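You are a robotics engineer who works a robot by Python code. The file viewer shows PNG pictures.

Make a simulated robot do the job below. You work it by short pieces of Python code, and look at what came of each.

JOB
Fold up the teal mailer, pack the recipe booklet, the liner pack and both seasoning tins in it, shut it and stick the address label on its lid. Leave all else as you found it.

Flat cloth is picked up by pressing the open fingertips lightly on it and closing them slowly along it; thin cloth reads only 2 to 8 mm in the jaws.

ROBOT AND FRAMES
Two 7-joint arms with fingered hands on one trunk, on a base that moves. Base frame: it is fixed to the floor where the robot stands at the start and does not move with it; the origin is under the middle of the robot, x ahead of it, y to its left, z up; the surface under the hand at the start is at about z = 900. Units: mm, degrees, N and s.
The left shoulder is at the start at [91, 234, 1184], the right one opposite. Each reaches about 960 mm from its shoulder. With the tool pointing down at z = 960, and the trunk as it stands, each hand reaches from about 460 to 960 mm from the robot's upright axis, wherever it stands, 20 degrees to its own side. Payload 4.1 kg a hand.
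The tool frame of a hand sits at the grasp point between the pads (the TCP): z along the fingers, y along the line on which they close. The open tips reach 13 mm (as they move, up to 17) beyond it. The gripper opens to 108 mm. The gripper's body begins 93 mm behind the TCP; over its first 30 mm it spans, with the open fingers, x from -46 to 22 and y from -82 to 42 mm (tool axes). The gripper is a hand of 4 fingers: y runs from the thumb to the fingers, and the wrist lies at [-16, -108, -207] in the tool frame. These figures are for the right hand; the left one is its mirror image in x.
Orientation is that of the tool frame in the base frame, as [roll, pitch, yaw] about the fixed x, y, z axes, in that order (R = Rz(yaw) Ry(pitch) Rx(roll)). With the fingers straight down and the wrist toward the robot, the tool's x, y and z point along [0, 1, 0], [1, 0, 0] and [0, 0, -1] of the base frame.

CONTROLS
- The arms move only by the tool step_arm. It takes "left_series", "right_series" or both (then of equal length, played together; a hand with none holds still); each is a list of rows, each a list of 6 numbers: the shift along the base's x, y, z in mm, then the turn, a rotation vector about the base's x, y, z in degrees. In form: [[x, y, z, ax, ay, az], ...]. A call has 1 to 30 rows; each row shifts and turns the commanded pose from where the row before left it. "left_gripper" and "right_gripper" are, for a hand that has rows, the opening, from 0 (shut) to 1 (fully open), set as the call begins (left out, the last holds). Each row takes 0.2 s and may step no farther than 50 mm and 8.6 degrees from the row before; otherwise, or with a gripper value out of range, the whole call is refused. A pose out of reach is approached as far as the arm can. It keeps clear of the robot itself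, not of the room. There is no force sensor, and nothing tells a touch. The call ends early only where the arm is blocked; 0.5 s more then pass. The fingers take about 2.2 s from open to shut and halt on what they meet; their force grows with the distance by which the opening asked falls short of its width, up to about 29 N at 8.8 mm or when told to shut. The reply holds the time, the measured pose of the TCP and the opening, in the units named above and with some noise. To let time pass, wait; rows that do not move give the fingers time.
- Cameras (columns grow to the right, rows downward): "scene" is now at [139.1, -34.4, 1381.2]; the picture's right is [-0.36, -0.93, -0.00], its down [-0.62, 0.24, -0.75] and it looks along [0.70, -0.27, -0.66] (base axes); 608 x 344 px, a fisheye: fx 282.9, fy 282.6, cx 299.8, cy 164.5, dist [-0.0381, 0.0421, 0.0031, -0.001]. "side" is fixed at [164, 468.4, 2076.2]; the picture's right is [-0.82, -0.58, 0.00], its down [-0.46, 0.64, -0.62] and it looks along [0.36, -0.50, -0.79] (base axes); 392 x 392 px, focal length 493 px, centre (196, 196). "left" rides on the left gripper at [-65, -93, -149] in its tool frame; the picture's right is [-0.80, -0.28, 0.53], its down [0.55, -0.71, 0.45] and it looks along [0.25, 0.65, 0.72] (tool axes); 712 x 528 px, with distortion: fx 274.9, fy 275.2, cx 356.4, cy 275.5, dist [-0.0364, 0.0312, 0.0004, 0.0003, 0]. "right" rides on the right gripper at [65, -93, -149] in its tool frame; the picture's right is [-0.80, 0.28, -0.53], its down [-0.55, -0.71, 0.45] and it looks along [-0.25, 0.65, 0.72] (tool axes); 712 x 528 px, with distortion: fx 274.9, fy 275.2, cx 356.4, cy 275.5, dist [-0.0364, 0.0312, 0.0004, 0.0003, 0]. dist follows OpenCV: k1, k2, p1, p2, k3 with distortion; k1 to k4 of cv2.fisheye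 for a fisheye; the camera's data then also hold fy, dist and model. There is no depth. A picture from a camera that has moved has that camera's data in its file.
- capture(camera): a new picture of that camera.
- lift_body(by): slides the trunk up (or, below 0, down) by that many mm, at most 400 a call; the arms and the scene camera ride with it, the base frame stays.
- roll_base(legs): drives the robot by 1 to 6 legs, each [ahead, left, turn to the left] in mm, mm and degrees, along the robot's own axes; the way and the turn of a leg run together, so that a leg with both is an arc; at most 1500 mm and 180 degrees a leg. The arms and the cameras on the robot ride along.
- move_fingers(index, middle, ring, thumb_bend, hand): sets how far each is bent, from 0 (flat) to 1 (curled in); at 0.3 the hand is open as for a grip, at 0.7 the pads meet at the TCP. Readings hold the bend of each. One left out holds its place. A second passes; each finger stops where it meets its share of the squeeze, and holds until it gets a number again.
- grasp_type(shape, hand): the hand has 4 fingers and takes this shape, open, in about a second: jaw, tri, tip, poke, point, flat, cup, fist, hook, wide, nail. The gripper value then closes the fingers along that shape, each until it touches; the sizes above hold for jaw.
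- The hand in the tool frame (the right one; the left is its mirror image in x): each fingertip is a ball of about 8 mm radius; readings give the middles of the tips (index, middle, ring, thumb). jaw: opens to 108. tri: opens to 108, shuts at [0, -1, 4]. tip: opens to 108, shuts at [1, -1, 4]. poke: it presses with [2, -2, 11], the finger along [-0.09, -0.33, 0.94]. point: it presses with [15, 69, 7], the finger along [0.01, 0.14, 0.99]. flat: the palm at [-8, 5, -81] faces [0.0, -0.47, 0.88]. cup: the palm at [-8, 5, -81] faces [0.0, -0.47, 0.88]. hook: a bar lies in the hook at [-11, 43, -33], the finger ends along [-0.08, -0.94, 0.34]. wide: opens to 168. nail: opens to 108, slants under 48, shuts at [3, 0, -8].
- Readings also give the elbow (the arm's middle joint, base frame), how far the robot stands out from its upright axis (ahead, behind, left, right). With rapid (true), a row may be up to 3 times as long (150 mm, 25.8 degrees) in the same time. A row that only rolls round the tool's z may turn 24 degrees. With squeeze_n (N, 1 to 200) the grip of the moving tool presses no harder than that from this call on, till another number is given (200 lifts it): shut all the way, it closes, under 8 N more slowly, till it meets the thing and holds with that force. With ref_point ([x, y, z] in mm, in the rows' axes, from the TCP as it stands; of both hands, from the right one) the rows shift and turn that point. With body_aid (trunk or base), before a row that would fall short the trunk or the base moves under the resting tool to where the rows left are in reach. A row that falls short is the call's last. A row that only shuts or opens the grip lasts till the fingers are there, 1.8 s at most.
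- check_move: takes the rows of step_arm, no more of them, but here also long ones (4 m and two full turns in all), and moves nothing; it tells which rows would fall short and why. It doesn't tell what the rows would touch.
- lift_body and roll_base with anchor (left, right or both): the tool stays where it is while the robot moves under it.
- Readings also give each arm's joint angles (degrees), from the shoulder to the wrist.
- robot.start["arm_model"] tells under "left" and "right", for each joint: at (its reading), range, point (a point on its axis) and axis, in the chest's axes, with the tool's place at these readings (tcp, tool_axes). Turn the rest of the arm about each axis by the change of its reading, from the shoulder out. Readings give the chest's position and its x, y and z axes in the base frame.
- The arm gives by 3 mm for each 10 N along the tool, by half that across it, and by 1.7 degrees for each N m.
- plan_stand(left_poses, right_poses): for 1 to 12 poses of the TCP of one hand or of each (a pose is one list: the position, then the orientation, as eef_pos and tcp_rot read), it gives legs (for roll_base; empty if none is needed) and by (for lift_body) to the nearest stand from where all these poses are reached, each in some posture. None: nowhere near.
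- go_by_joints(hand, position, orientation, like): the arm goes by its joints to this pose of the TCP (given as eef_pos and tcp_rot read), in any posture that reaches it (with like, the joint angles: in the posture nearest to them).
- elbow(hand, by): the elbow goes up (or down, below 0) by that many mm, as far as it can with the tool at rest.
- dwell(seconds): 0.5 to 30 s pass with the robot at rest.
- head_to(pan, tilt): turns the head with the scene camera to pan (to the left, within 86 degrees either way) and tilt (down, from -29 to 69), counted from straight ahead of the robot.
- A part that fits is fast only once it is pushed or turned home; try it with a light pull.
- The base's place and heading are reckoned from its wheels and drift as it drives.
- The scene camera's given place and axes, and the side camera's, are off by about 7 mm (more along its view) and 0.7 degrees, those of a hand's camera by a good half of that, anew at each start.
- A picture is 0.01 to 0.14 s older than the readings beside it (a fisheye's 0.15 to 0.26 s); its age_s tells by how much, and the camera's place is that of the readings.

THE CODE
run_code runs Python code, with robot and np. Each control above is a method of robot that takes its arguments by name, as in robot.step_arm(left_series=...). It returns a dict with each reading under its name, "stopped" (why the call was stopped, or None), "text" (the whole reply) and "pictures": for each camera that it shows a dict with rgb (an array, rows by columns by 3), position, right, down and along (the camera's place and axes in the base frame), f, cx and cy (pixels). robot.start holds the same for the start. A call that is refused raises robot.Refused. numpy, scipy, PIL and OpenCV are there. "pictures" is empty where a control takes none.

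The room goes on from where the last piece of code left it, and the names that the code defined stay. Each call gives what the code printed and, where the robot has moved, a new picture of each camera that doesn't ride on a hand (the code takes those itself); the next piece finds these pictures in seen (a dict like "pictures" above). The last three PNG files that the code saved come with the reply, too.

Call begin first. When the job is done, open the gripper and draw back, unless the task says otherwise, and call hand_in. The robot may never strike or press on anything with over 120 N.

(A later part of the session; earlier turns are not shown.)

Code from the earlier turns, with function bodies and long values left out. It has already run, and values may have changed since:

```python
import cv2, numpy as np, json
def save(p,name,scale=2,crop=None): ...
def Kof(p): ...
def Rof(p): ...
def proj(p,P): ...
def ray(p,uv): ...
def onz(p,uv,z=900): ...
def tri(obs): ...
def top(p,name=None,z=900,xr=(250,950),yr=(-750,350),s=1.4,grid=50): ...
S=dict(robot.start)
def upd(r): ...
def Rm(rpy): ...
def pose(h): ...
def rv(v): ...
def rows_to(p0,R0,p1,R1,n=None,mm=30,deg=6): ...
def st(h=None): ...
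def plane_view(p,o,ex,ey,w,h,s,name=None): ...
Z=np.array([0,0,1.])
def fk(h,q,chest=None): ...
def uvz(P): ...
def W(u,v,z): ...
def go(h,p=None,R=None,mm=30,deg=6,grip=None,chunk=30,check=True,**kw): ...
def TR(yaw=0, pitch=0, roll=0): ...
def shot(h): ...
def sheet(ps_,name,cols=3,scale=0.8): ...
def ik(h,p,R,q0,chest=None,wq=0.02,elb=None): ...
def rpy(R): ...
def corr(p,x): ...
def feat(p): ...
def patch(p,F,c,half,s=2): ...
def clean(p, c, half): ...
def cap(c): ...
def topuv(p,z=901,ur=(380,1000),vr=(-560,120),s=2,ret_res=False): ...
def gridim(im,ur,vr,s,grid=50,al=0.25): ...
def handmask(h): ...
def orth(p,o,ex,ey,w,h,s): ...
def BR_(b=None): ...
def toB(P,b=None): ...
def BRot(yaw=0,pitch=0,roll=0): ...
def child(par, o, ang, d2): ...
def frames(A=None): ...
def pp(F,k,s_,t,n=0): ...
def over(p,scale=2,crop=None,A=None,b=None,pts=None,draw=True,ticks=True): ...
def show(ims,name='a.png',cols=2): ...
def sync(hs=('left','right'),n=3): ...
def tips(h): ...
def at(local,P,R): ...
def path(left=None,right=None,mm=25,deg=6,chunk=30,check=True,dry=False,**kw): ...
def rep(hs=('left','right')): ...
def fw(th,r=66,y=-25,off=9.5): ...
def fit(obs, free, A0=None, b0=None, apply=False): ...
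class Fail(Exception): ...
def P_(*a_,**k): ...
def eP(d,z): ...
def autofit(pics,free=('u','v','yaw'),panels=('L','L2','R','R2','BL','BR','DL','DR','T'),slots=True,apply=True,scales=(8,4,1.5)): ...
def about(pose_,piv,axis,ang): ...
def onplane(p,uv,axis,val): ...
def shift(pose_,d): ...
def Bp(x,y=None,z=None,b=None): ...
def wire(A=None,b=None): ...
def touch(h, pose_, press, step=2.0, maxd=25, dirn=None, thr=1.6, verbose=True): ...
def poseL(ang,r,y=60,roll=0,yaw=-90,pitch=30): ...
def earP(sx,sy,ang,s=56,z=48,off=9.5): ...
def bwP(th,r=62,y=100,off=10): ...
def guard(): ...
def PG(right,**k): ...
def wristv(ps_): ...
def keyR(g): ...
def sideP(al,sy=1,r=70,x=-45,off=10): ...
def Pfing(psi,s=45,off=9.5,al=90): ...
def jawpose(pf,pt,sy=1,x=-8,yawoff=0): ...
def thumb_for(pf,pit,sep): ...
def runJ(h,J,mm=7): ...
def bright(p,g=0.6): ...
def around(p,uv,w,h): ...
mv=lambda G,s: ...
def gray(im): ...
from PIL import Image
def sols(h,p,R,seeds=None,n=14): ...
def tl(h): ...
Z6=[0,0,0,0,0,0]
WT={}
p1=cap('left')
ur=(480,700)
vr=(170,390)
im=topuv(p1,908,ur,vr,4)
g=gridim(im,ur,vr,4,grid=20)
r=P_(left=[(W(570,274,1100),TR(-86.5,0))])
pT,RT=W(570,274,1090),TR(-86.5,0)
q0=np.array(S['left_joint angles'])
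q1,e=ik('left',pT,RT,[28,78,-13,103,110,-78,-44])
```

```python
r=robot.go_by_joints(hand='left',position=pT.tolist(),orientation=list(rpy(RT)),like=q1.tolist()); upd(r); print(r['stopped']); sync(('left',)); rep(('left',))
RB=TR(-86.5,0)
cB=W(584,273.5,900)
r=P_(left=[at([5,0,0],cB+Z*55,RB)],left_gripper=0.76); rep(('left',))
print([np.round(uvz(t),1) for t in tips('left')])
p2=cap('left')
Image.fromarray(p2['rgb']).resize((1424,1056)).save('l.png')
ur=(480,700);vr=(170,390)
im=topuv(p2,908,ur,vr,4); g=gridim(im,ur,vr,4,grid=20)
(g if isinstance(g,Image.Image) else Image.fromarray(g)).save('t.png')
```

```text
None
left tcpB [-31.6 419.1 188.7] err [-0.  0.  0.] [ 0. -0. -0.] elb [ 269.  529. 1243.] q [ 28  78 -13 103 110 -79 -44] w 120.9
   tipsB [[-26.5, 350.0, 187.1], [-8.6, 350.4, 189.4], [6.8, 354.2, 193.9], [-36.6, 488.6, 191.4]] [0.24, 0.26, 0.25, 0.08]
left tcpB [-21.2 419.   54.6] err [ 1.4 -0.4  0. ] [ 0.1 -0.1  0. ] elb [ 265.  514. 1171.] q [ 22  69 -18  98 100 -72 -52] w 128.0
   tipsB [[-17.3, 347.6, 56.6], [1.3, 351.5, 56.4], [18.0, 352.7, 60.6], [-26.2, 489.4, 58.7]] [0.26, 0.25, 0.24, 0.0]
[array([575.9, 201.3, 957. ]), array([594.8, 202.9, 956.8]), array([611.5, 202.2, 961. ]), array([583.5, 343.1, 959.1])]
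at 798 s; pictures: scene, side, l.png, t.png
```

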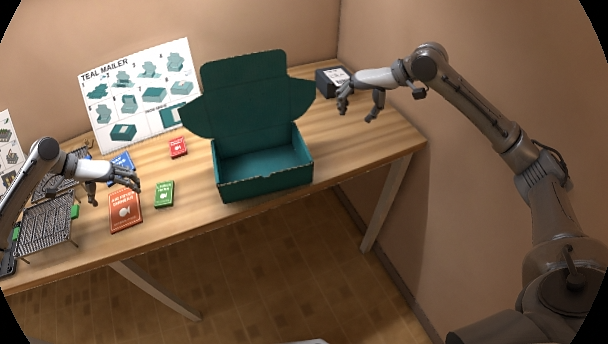

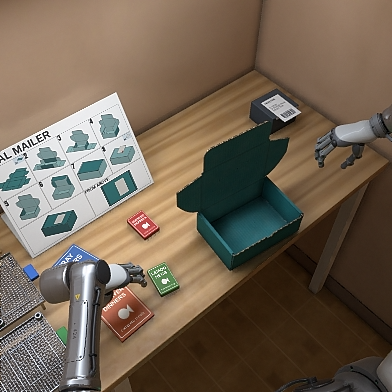

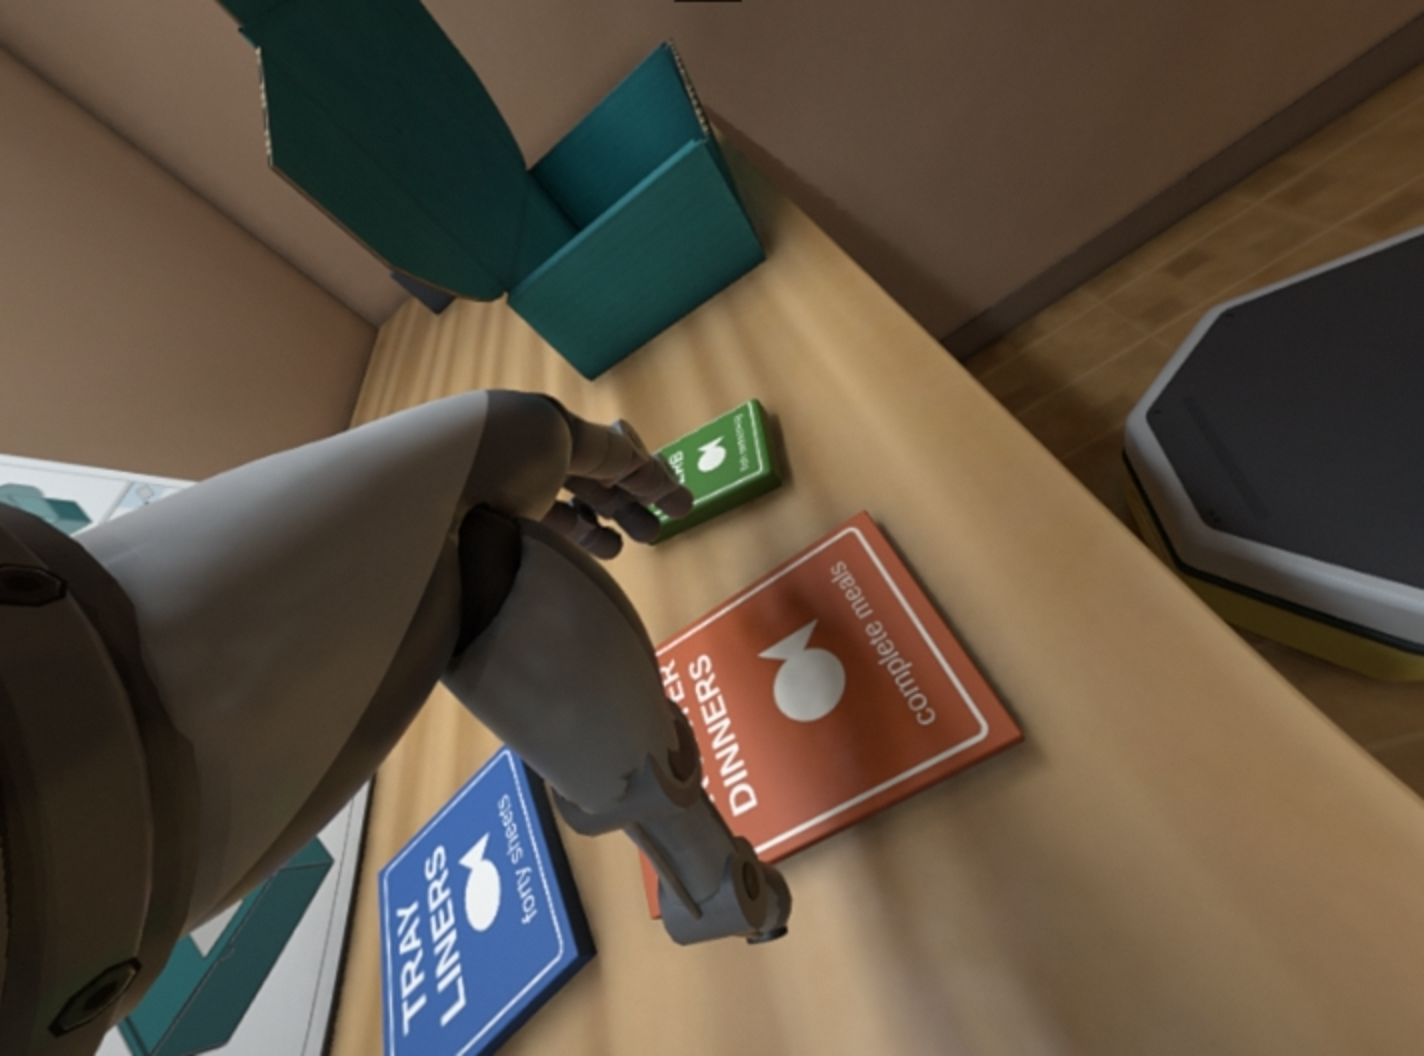

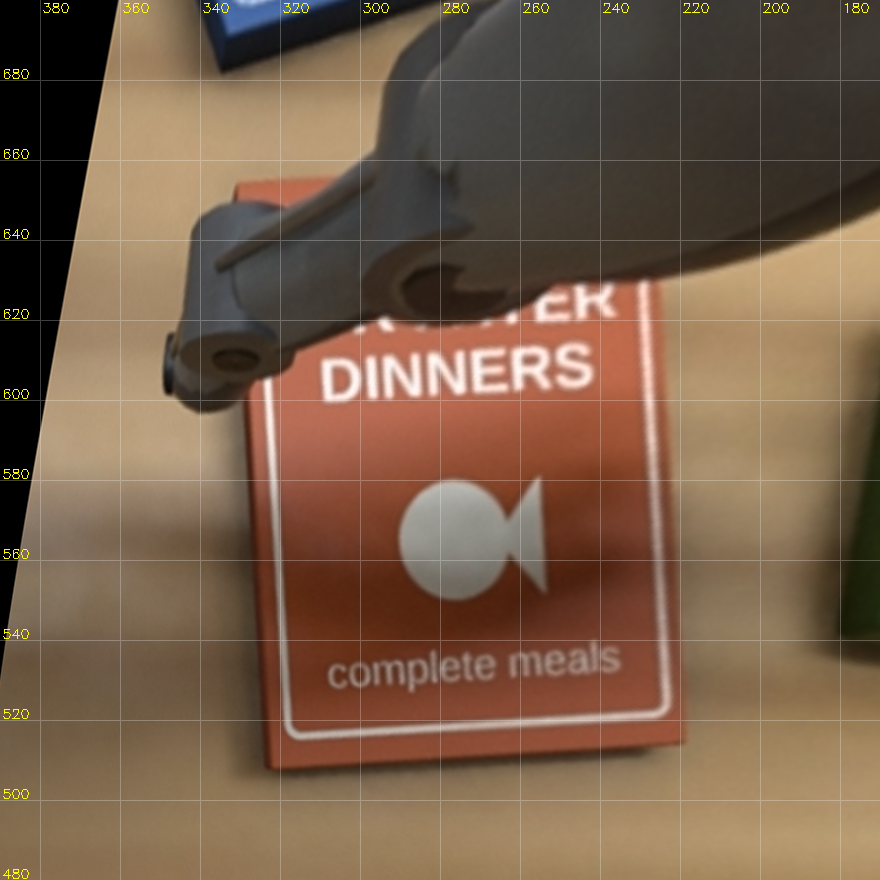

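```python
r=P_(left=[at([5,0,0],cB+Z*30,RB)],left_gripper=0.71); 
r=P_(left=[at([5,0,0],cB+Z*13.5,RB)],mm=6); rep(('left',))
print([np.round(uvz(t),1) for t in tips('left')])
r=robot.step_arm(left_series=[Z6]*5,left_gripper=0.4,squeeze_n=15); upd(r); rep(('left',))
print([np.round(uvz(t),1) for t in tips('left')])
p3=cap('left')
r=P_(left=[at([5,0,0],cB+Z*40,RB)],mm=6); rep(('left',))
p4=cap('left')
show([p3['rgb'],p4['rgb']],cols=2)
```

```text
left tcpB [-21.5 417.3  14.1] err [ 1.1 -2.2  1. ] [ 0.1 -0.2  0.1] elb [ 266.  508. 1153.] q [ 21  66 -20  95  98 -70 -55] w 117.5
   tipsB [[-17.8, 350.2, 12.7], [0.6, 352.7, 13.0], [16.6, 355.7, 16.8], [-25.5, 483.4, 16.4]] [0.28, 0.27, 0.27, 0.37]
[array([575.7, 203.9, 913.1]), array([594.3, 204.2, 913.4]), array([610.5, 205.3, 917.2]), array([583.6, 337.1, 916.8])]
left tcpB [-21.3 418.4  14.8] err [ 1.3 -1.   1.7] [ 0.5 -0.4  0.1] elb [ 265.  508. 1150.] q [ 21  66 -20  96  98 -70 -55] w 97.5
   tipsB [[-20.7, 363.8, 10.6], [-1.3, 366.7, 10.4], [14.5, 373.5, 13.8], [-25.0, 478.5, 13.5]] [0.36, 0.35, 0.38, 0.32]
[array([574.4, 217.7, 911. ]), array([594. , 218.3, 910.8]), array([610.5, 223.3, 914.2]), array([583.5, 332.2, 913.9])]
left tcpB [-23.1 419.   40.5] err [-0.5 -0.4  0.9] [ 0.3 -0.3  0.1] elb [ 265.  509. 1164.] q [ 21  68 -19  97  99 -71 -53] w 73.8
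   tipsB [[-24.3, 376.6, 36.7], [-5.0, 377.7, 36.5], [11.4, 382.2, 40.3], [-26.3, 464.3, 38.4]] [0.45, 0.43, 0.45, 0.41]
at 804 s; pictures: scene, side, a.png
```

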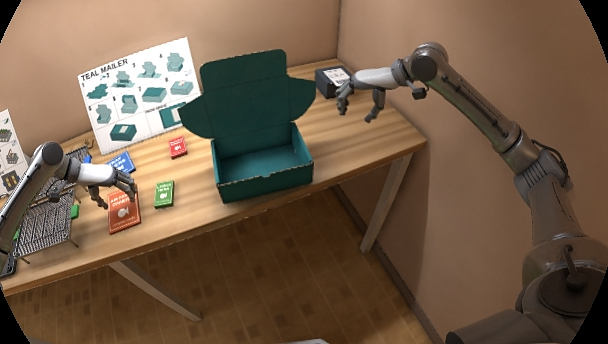

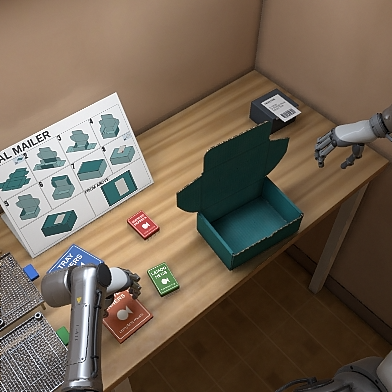

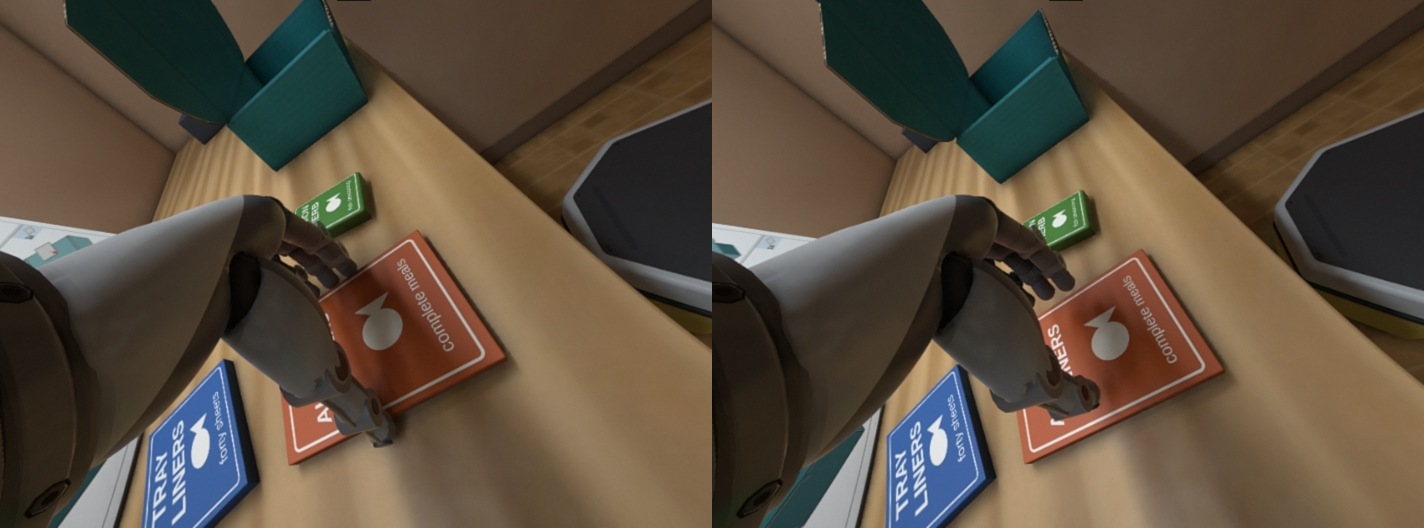

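```python
RB=TR(-86.5,1.6)
r=robot.step_arm(left_series=[Z6]*4,left_gripper=0.71); upd(r)
r=P_(left=[at([5,0,0],cB+Z*16,RB)],mm=8); rep(('left',))
p2=cap('left')
im=topuv(p2,908,ur,vr,4); g=gridim(im,ur,vr,4,grid=20)
(g if isinstance(g,Image.Image) else Image.fromarray(g)).save('t.png')
for zz in [12,10,8.5]:
    r=P_(left=[at([5,0,0],cB+Z*zz,RB)],mm=4); rep(('left',))
    print(zz,[np.round(uvz(t),1) for t in tips('left')])
```

```text
left tcpB [-21.3 419.4  15.9] err [ 1.3 -0.1  0.3] [-0.1 -0.2 -0.1] elb [ 261.  505. 1150.] q [ 20  66 -19  95 100 -70 -57] w 116.2
   tipsB [[-17.9, 356.6, 14.7], [0.2, 354.3, 17.1], [17.7, 357.2, 21.0], [-24.7, 486.6, 14.7]] [0.29, 0.27, 0.27, 0.37]
left tcpB [-21.4 418.8  12.6] err [ 1.2 -0.6  1. ] [-0.1 -0.2 -0.1] elb [ 262.  508. 1146.] q [ 20  66 -19  94  99 -70 -57] w 116.2
   tipsB [[-19.2, 355.2, 11.1], [0.1, 353.8, 13.8], [17.6, 356.7, 17.7], [-24.8, 486.0, 11.4]] [0.29, 0.27, 0.27, 0.37]
12 [array([574.8, 209. , 911.5]), array([593.9, 205.3, 914.2]), array([611.6, 206.2, 918.1]), array([584.6, 339.6, 911.8])]
left tcpB [-22.4 419.8  11.4] err [0.2 0.4 1.8] [-0.1 -0.2 -0.1] elb [ 260.  507. 1148.] q [ 20  65 -19  94  99 -70 -57] w 116.2
   tipsB [[-20.6, 355.5, 10.4], [-0.8, 354.8, 12.6], [16.6, 357.7, 16.5], [-25.7, 487.1, 10.2]] [0.29, 0.27, 0.27, 0.37]
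10 [array([573.5, 209.4, 910.8]), array([593.1, 206.5, 913. ]), array([610.7, 207.3, 916.9]), array([583.8, 340.7, 910.6])]
left tcpB [-22.6 419.4   8.3] err [-0.  -0.   0.2] [-0.2 -0.3 -0.1] elb [ 261.  503. 1142.] q [ 20  65 -19  94  99 -70 -57] w 116.2
   tipsB [[-20.9, 355.0, 7.2], [-1.1, 354.4, 9.6], [16.4, 357.3, 13.5], [-26.0, 486.6, 7.2]] [0.29, 0.27, 0.27, 0.37]
8.5 [array([573.2, 209.1, 907.6]), array([592.8, 206.1, 910. ]), array([610.4, 206.9, 913.9]), array([583.5, 340.3, 907.6])]
at 810 s; pictures: scene, side, t.png
```

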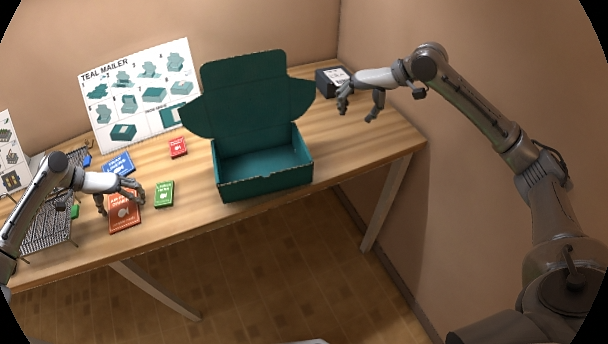

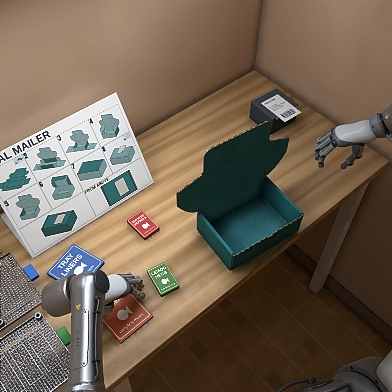

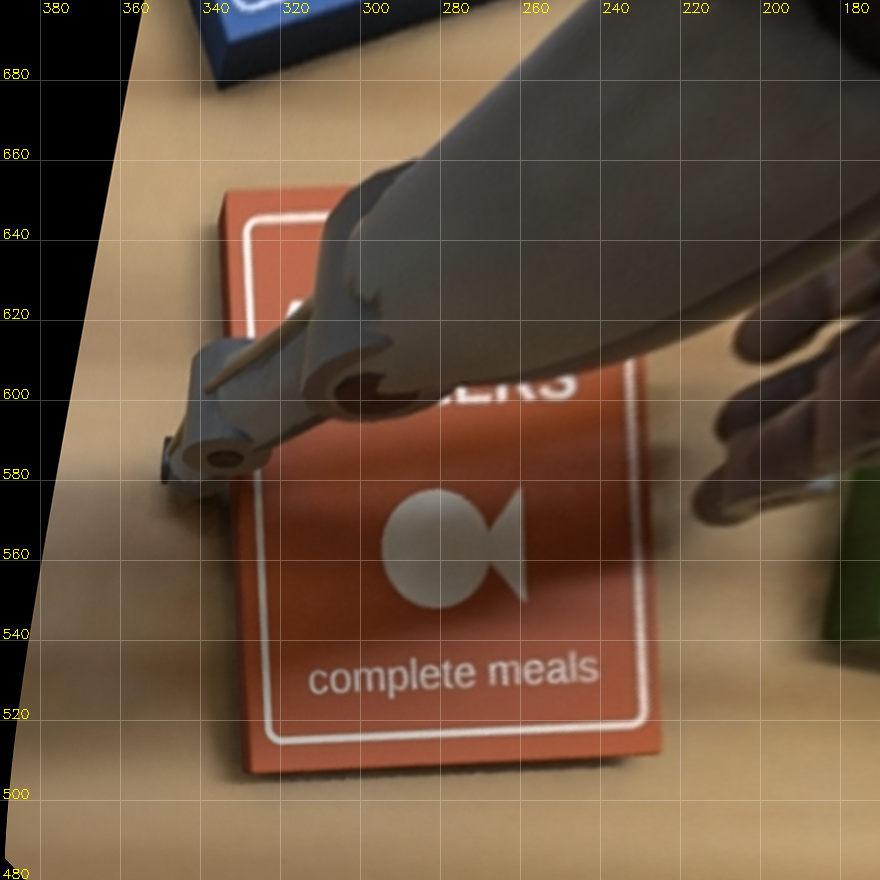

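```python
cB=W(583,277.5,900)
r=P_(left=[at([5,0,0],cB+Z*9.5,RB)],mm=4); rep(('left',))
r=robot.step_arm(left_series=[Z6]*6,left_gripper=0.4,squeeze_n=15); upd(r); rep(('left',))
print([np.round(uvz(t),1) for t in tips('left')])
p3=cap('left')
r=P_(left=[at([5,0,0],cB+Z*30,RB)],mm=4); rep(('left',))
p4=cap('left')
show([p3['rgb'],p4['rgb']],cols=2)
```

```text
left tcpB [-23.2 423.5   9.6] err [0.8 0.2 0.5] [-0.1 -0.2 -0.1] elb [ 263.  507. 1147.] q [ 19  66 -19  94 100 -70 -58] w 116.2
   tipsB [[-20.7, 361.1, 8.4], [-1.7, 358.4, 10.8], [15.8, 361.3, 14.7], [-26.6, 490.7, 8.4]] [0.29, 0.27, 0.27, 0.37]
left tcpB [-23.3 423.   10. ] err [ 0.8 -0.3  0.9] [ 0.3 -0.5  0.1] elb [ 261.  508. 1149.] q [ 20  66 -19  94  99 -70 -57] w 104.0
   tipsB [[-21.3, 367.3, 6.2], [-3.3, 368.1, 7.3], [13.3, 373.0, 11.4], [-26.8, 482.8, 6.9]] [0.34, 0.34, 0.35, 0.28]
[array([574.2, 221.2, 906.6]), array([592.2, 220. , 907.7]), array([609.2, 222.9, 911.8]), array([582.2, 336.6, 907.3])]
left tcpB [-24.5 422.9  31.3] err [-0.4 -0.4  1.7] [-0.  -0.2  0. ] elb [ 256.  511. 1157.] q [ 20  67 -18  96 101 -70 -56] w 100.6
   tipsB [[-22.7, 367.1, 27.9], [-4.6, 367.9, 28.9], [12.4, 374.6, 32.9], [-27.9, 482.6, 27.8]] [0.33, 0.34, 0.36, 0.32]
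at 814 s; pictures: scene, side, a.png
```

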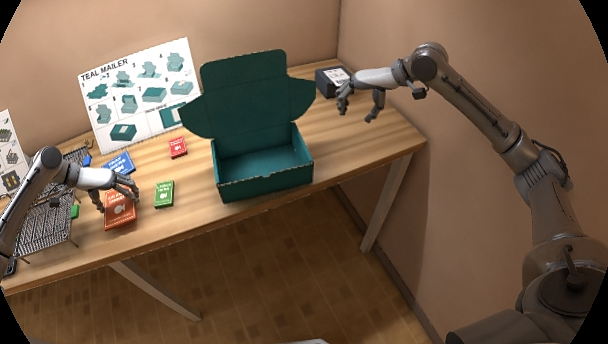

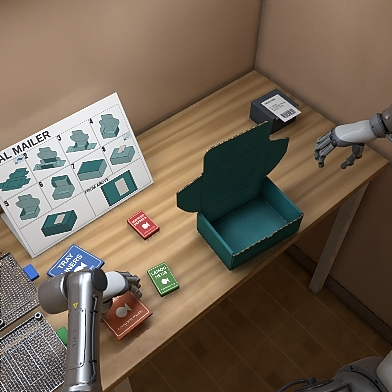

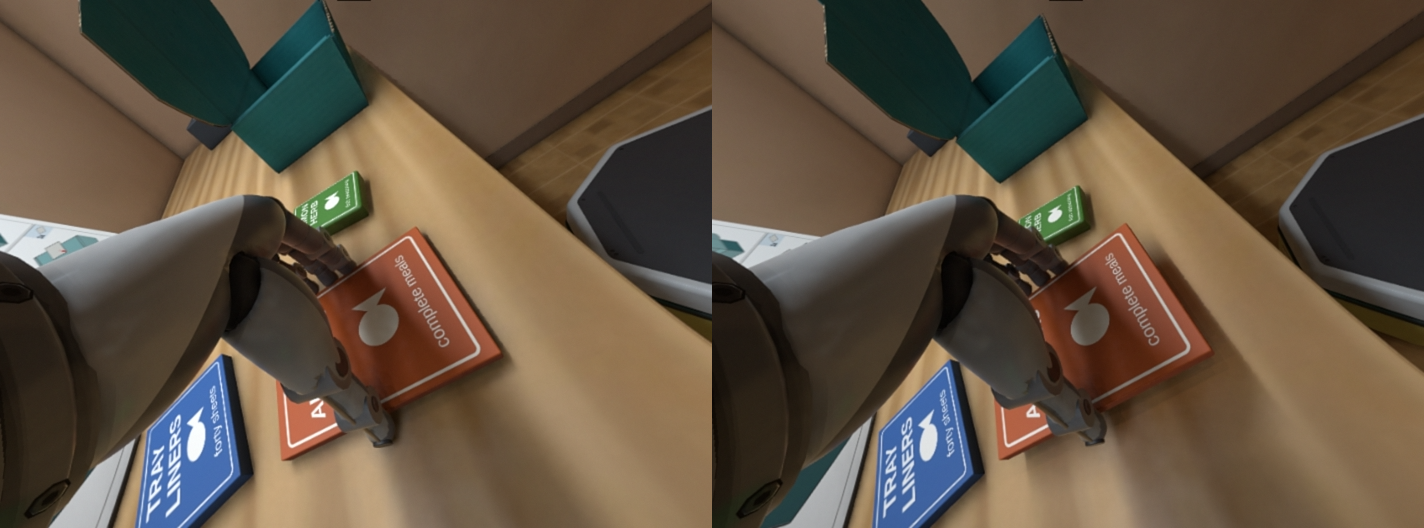

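```python
r=robot.dwell(seconds=1.0); upd(r); print(S['left_grip_width'])
wp=[(W(560,260,1030),TR(-86.5,1.6)), (W(530,130,1035),TR(-45,1.6)), (Bp(-20,130,135),BRot(0,1.6)), (Bp(-8,0,135),BRot(0,1.6))]
print(path(left=wp,mm=14,deg=3,dry=True))
r=P_(left=wp[:1],mm=10,deg=3); rep(('left',))
p5=cap('left')
show([p4['rgb'],p5['rgb']],cols=2)
```

```text
100.6
True
left tcpB [-41.4 403.6 131.4] err [-1.5 -0.5  1.8] [ 0.  -0.3  0. ] elb [ 259.  531. 1205.] q [ 21  74 -12 106 106 -74 -46] w 100.7
   tipsB [[-39.6, 346.6, 128.0], [-22.9, 349.7, 128.5], [-6.0, 356.8, 133.1], [-44.8, 463.4, 128.0]] [0.34, 0.34, 0.37, 0.32]
at 818 s; pictures: scene, side, a.png
```

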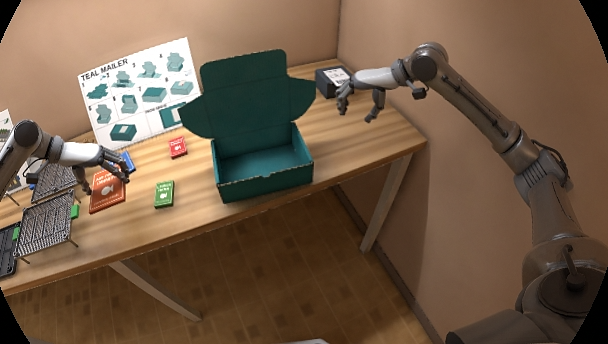

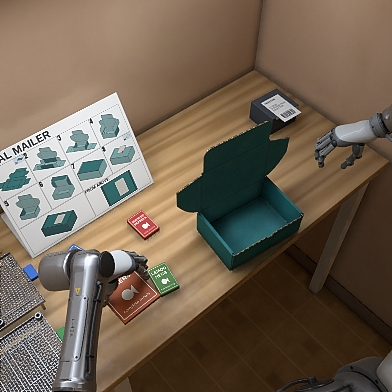

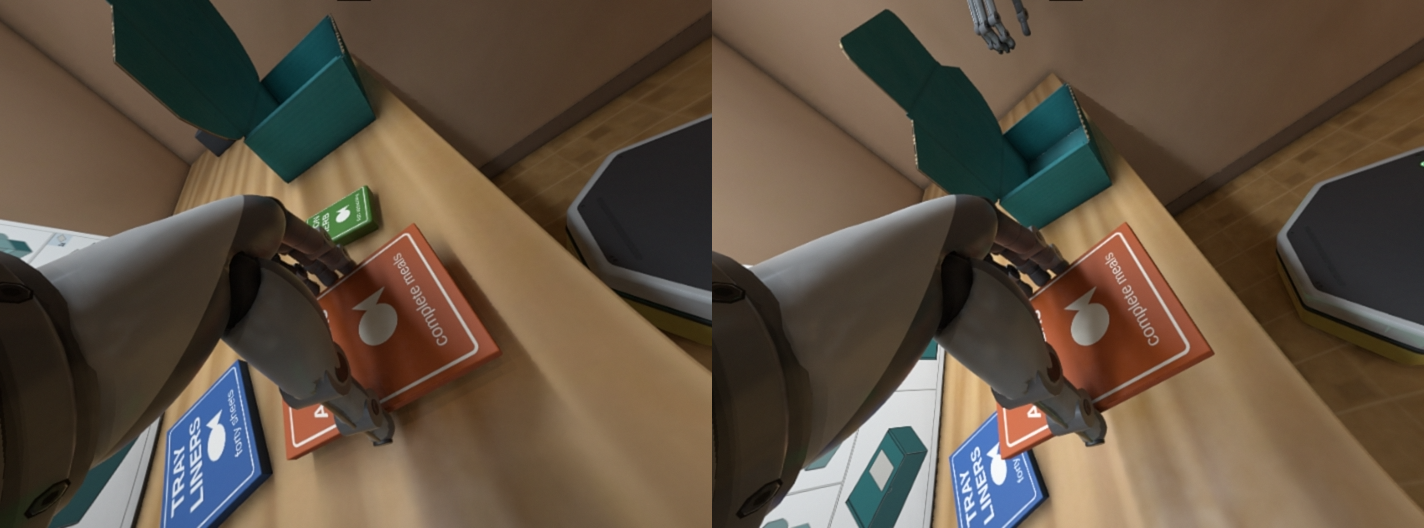

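```python
r=P_(left=wp[1:],mm=14,deg=3); rep(('left',))
p6=cap('left'); ps=cap('scene'); pd=cap('side')
show([over(p6,scale=2),],cols=1)
```

```text
left tcpB [ -7.6  -0.8 135.9] err [ 0.4 -0.8  0.9] [ 0.2 -0.2 -0.1] elb [ 387.  193. 1100.] q [  53   23  -52  108   20 -106   76] w 100.6
   tipsB [[49.1, -8.9, 132.9], [48.4, 10.0, 133.7], [43.0, 26.9, 137.5], [-67.0, 6.5, 132.3]] [0.34, 0.34, 0.39, 0.32]
at 827 s; pictures: scene, side, a.png
```

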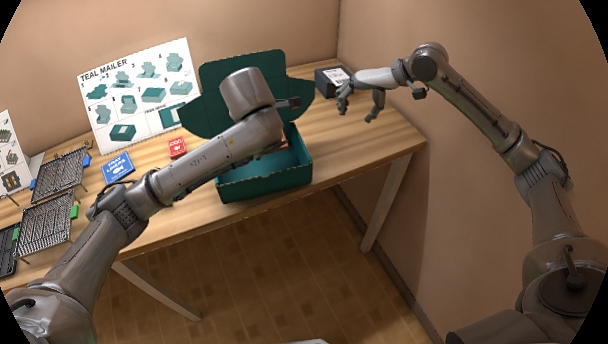

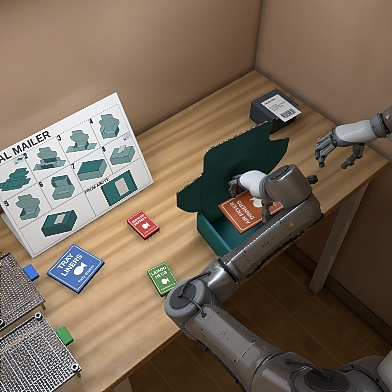

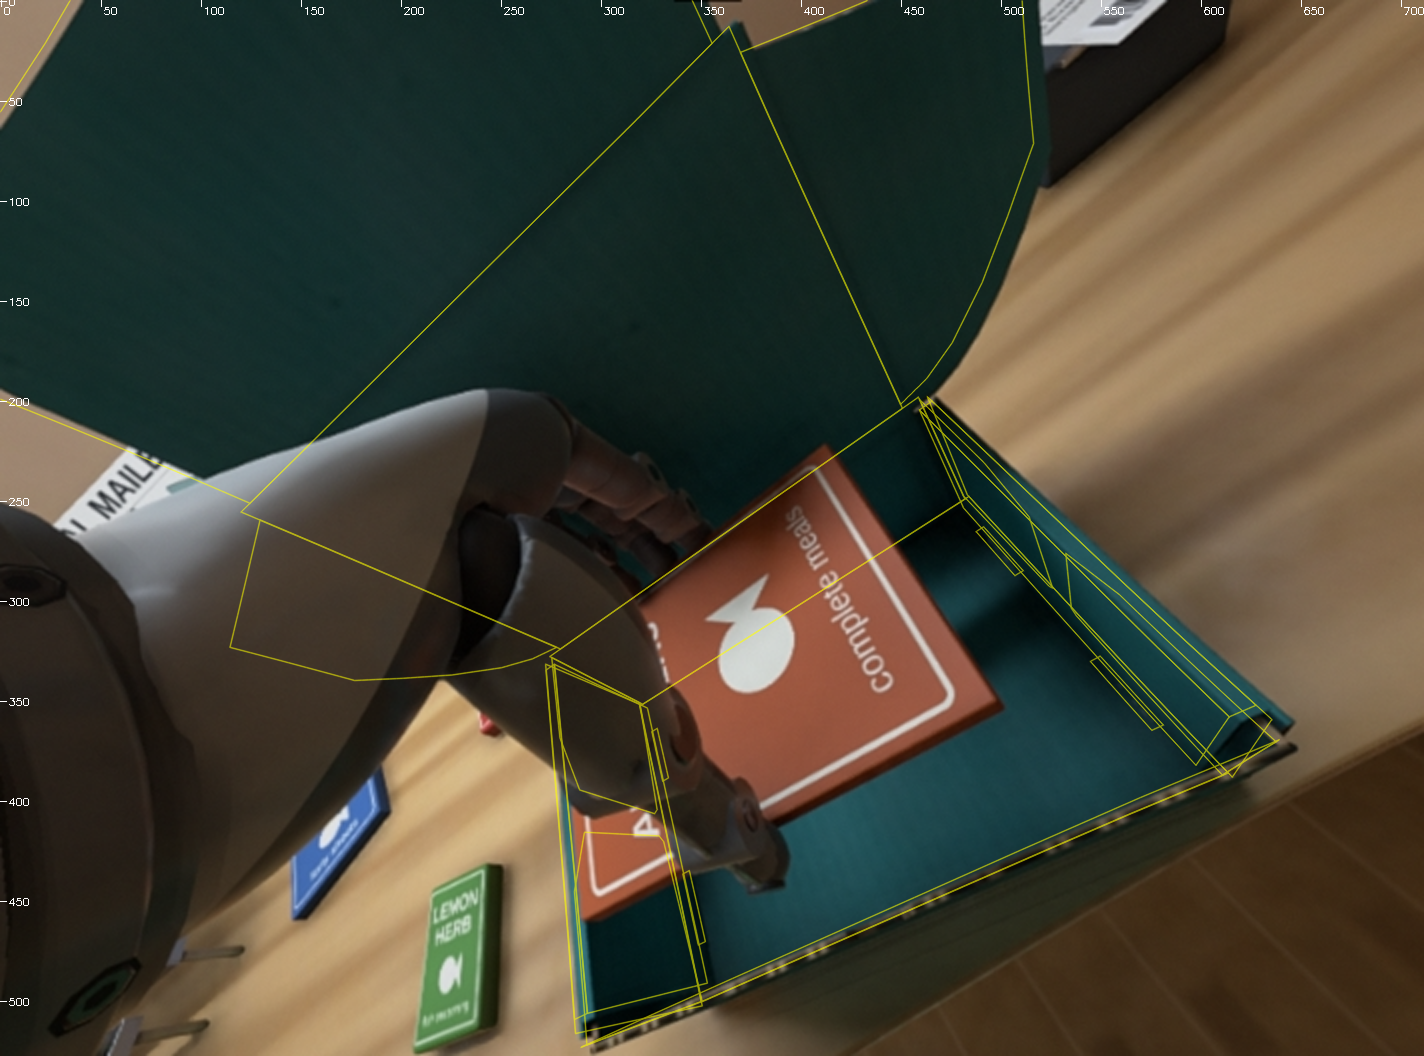

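```python
r=robot.elbow(hand='left',by=70); upd(r); rep(('left',))
r=P_(left=[(Bp(-4.5,-7,100),BRot(0,1.6)),(Bp(-4.5,-7,60),BRot(0,1.6))],mm=8,deg=3); rep(('left',))
p7=cap('left')
r=P_(left=[(Bp(-4.5,-7,22),BRot(0,1.6))],mm=6,deg=3); rep(('left',))
p8=cap('left')
show([over(p7,scale=1.3,draw=False),over(p8,scale=1.3)],cols=2)
```

```text
left tcpB [ -7.9  -1.8 135.9] err [ 0.1 -1.8  0.9] [ 0.2 -0.2 -0.1] elb [ 423.  217. 1169.] q [  63   31  -65  110   32 -100   90] w 100.7
   tipsB [[48.8, -9.9, 132.9], [48.1, 9.0, 133.7], [42.7, 25.9, 137.5], [-67.3, 5.5, 132.3]] [0.34, 0.34, 0.39, 0.32]
left tcpB [-3.6 -9.1 61.7] err [ 0.9 -2.1  1.7] [ 0.2 -0.2 -0.1] elb [ 405.  215. 1131.] q [ 58  29 -70 104  25 -93  91] w 101.4
   tipsB [[53.1, -17.2, 58.7], [51.9, 0.5, 58.5], [47.0, 18.6, 63.3], [-63.0, -1.8, 58.1]] [0.34, 0.34, 0.39, 0.32]
left tcpB [-4.3 -8.2 24. ] err [ 0.2 -1.2  2. ] [ 0.3 -0.1 -0.1] elb [ 400.  216. 1112.] q [ 56  28 -72 101  22 -89  92] w 101.3
   tipsB [[51.5, -17.9, 20.8], [51.7, 0.5, 20.4], [46.4, 19.5, 25.6], [-63.7, -0.9, 20.5]] [0.34, 0.34, 0.39, 0.32]
at 832 s; pictures: scene, side, a.png
```

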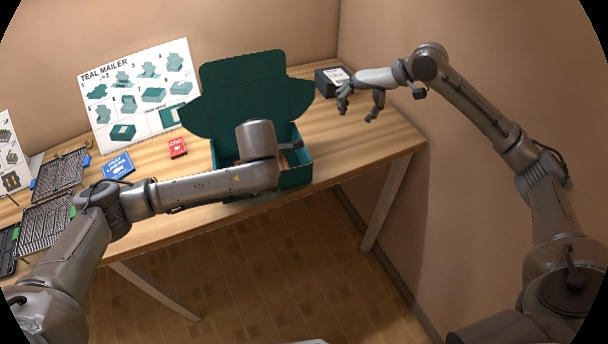

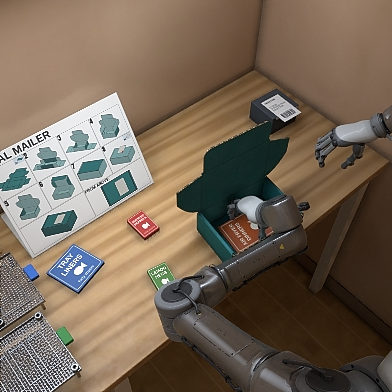

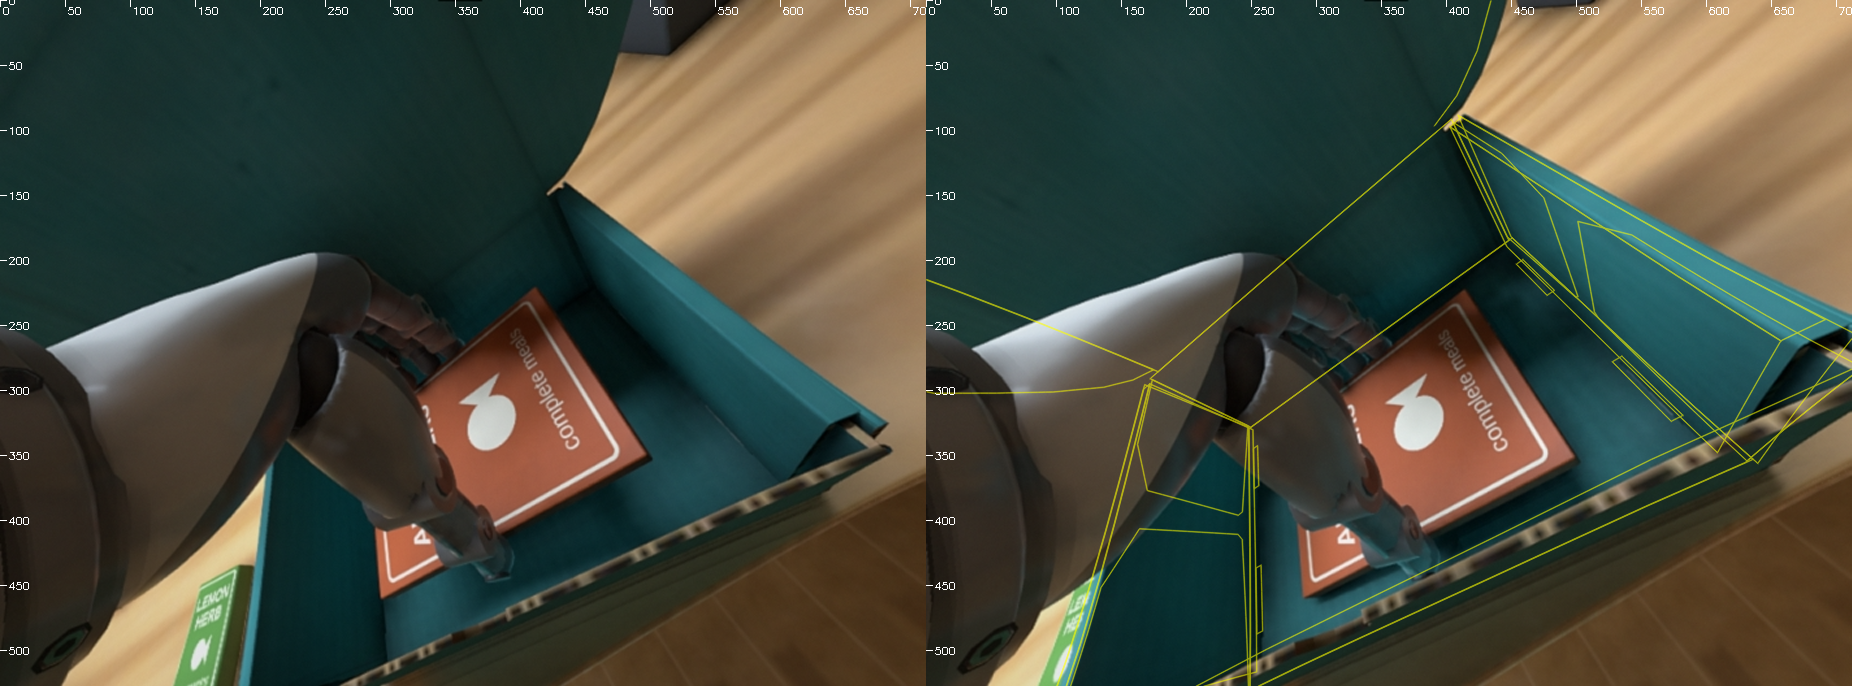

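```python
r=P_(left=[(Bp(-3.5,-7,12),BRot(0,1.6))],mm=4,deg=3); rep(('left',))
r=robot.step_arm(left_series=[Z6]*5,left_gripper=0.655); upd(r); rep(('left',))
r=P_(left=[(Bp(-3.5,-7,40),BRot(0,1.6))],mm=6,deg=3); rep(('left',))
r=P_(left=[(Bp(-6,-7,100),BRot(0,1.6)),(Bp(-20,-7,135),BRot(0,1.6))],mm=15,deg=3); rep(('left',))
p8=cap('left')
show([over(p8,scale=2)],cols=1)
```

```text
left tcpB [-2.5 -8.9 15.3] err [ 1.  -1.9  3.3] [ 0.1 -0.5 -0.1] elb [ 397.  215. 1112.] q [ 56  28 -73 100  21 -88  92] w 101.2
   tipsB [[53.3, -18.6, 12.5], [53.5, -0.2, 12.1], [49.0, 18.3, 17.2], [-61.9, -1.6, 11.4]] [0.34, 0.34, 0.39, 0.32]
left tcpB [-2.5 -8.6 14.2] err [ 1.  -1.6  2.2] [ 0.  -0.4 -0.1] elb [ 398.  213. 1115.] q [ 56  28 -73 100  21 -88  92] w 103.9
   tipsB [[55.0, -18.4, 10.9], [58.0, -0.2, 11.1], [53.3, 18.6, 15.4], [-67.8, 0.1, 11.4]] [0.32, 0.31, 0.35, 0.33]
left tcpB [-3.9 -7.2 42. ] err [-0.4 -0.2  2. ] [ 0.  -0.2 -0.1] elb [ 403.  216. 1121.] q [ 57  28 -71 102  23 -91  91] w 109.2
   tipsB [[58.3, -15.8, 41.9], [57.9, 2.8, 40.4], [58.5, 20.4, 44.5], [-66.7, 0.8, 39.0]] [0.3, 0.3, 0.3, 0.31]
left tcpB [-20.1  -8.3 135.6] err [-0.1 -1.3  0.6] [ 0.  -0.2 -0.1] elb [ 422.  213. 1167.] q [  63   30  -65  112   31 -102   91] w 108.7
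   tipsB [[42.9, -16.2, 135.0], [41.7, 1.7, 134.0], [42.3, 19.3, 138.1], [-82.9, -0.3, 132.6]] [0.29, 0.3, 0.3, 0.31]
at 839 s; pictures: scene, side, a.png
```

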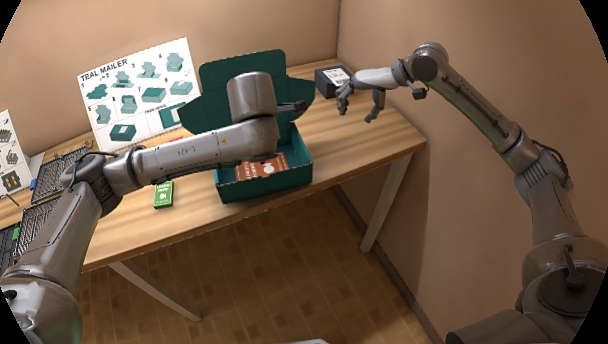

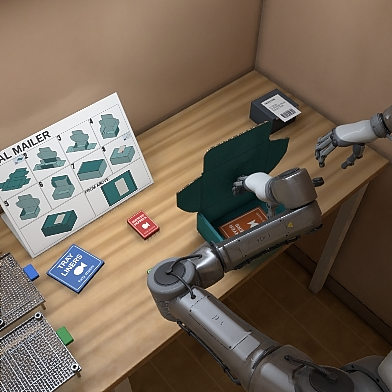

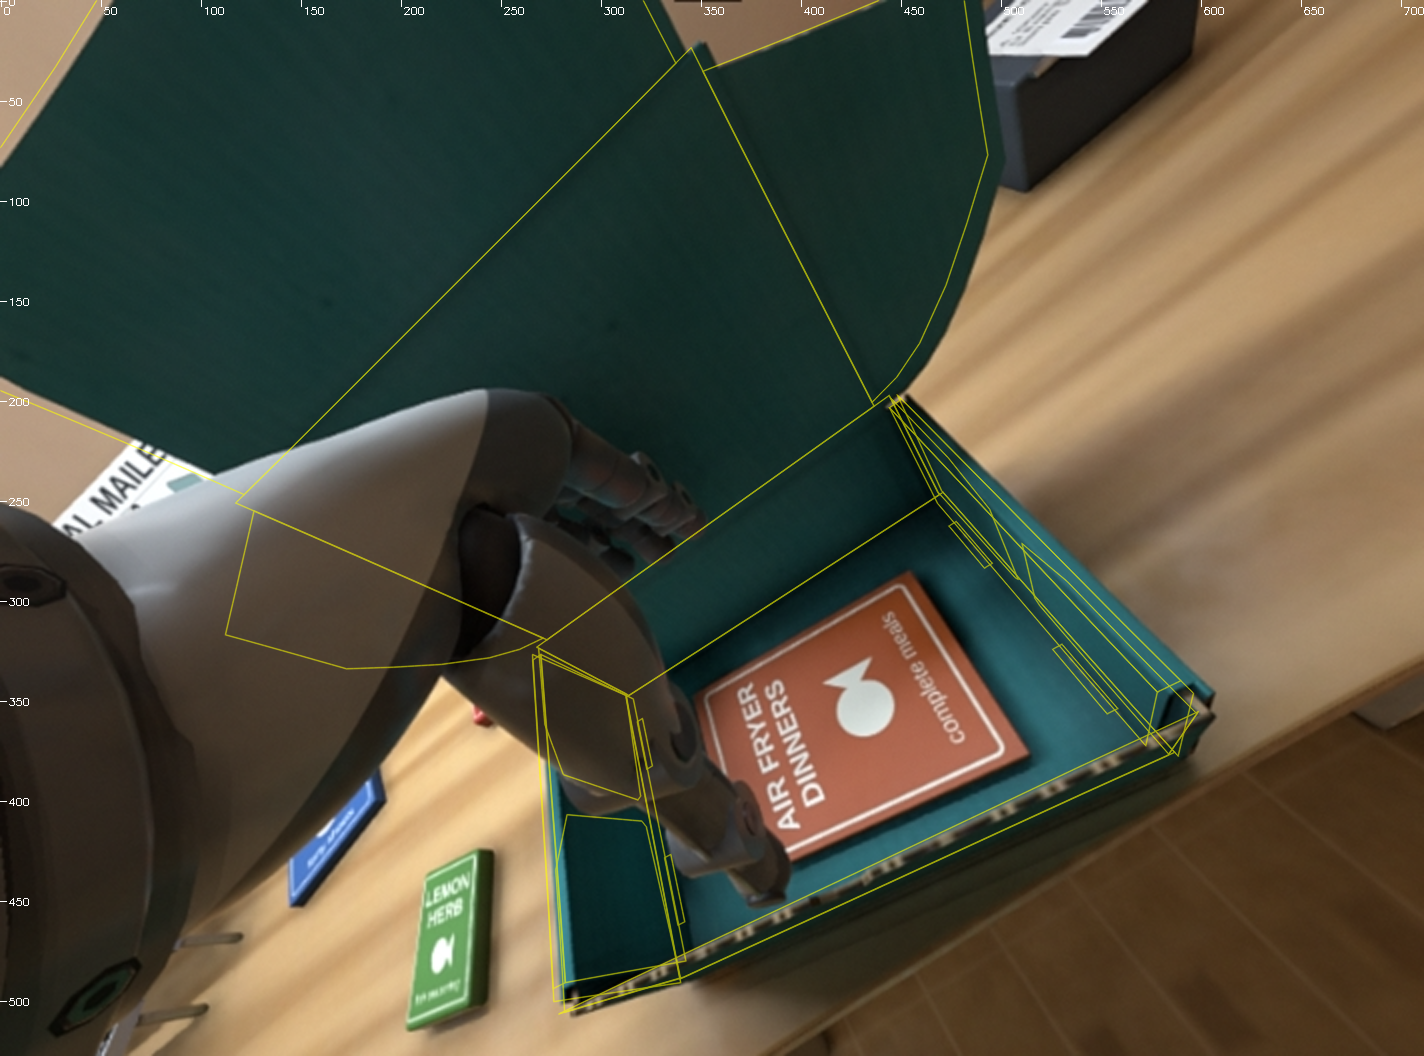

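```python
RL=TR(-72,1.6); cL=W(757,297,900)
wp=[(Bp(-30,130,140),BRot(-10,1.6)),(W(600,170,1045),TR(-50,1.6)),at([5,0,0],cL+Z*110,RL)]
r=P_(left=wp,mm=25,deg=5,left_gripper=0.76); rep(('left',))
r=P_(left=[at([5,0,0],cL+Z*60,RL)],mm=15); rep(('left',))
p2=cap('left')
ur=(660,860);vr=(200,400)
im=topuv(p2,910,ur,vr,4); g=gridim(im,ur,vr,4,grid=20)
(g if isinstance(g,Image.Image) else Image.fromarray(g)).save('t.png')
im=topuv(p5,910,ur,vr,4); g=gridim(im,ur,vr,4,grid=20)
Image.fromarray(p2['rgb']).resize((1068,792)).save('l.png')
```

```text
left tcpB [145.7 460.4 112.4] err [-1.2 -1.3  2.8] [ 0.2 -0.1  0.1] elb [ 382.  417. 1248.] q [ 57  63 -45  54 110 -71 -61] w 127.8
   tipsB [[167.9, 392.8, 115.5], [185.1, 399.3, 116.1], [201.3, 407.3, 119.9], [122.6, 528.7, 114.7]] [0.26, 0.25, 0.24, 0.0]
left tcpB [146.5 460.4  61.7] err [-0.4 -1.3  2.1] [ 0.2 -0.1  0. ] elb [ 385.  404. 1224.] q [ 54  60 -44  50 109 -69 -65] w 127.8
   tipsB [[168.6, 392.7, 64.8], [185.9, 399.2, 65.4], [202.1, 407.3, 69.2], [123.5, 528.8, 64.0]] [0.26, 0.25, 0.24, 0.0]
at 846 s; pictures: scene, side, t.png, l.png
```

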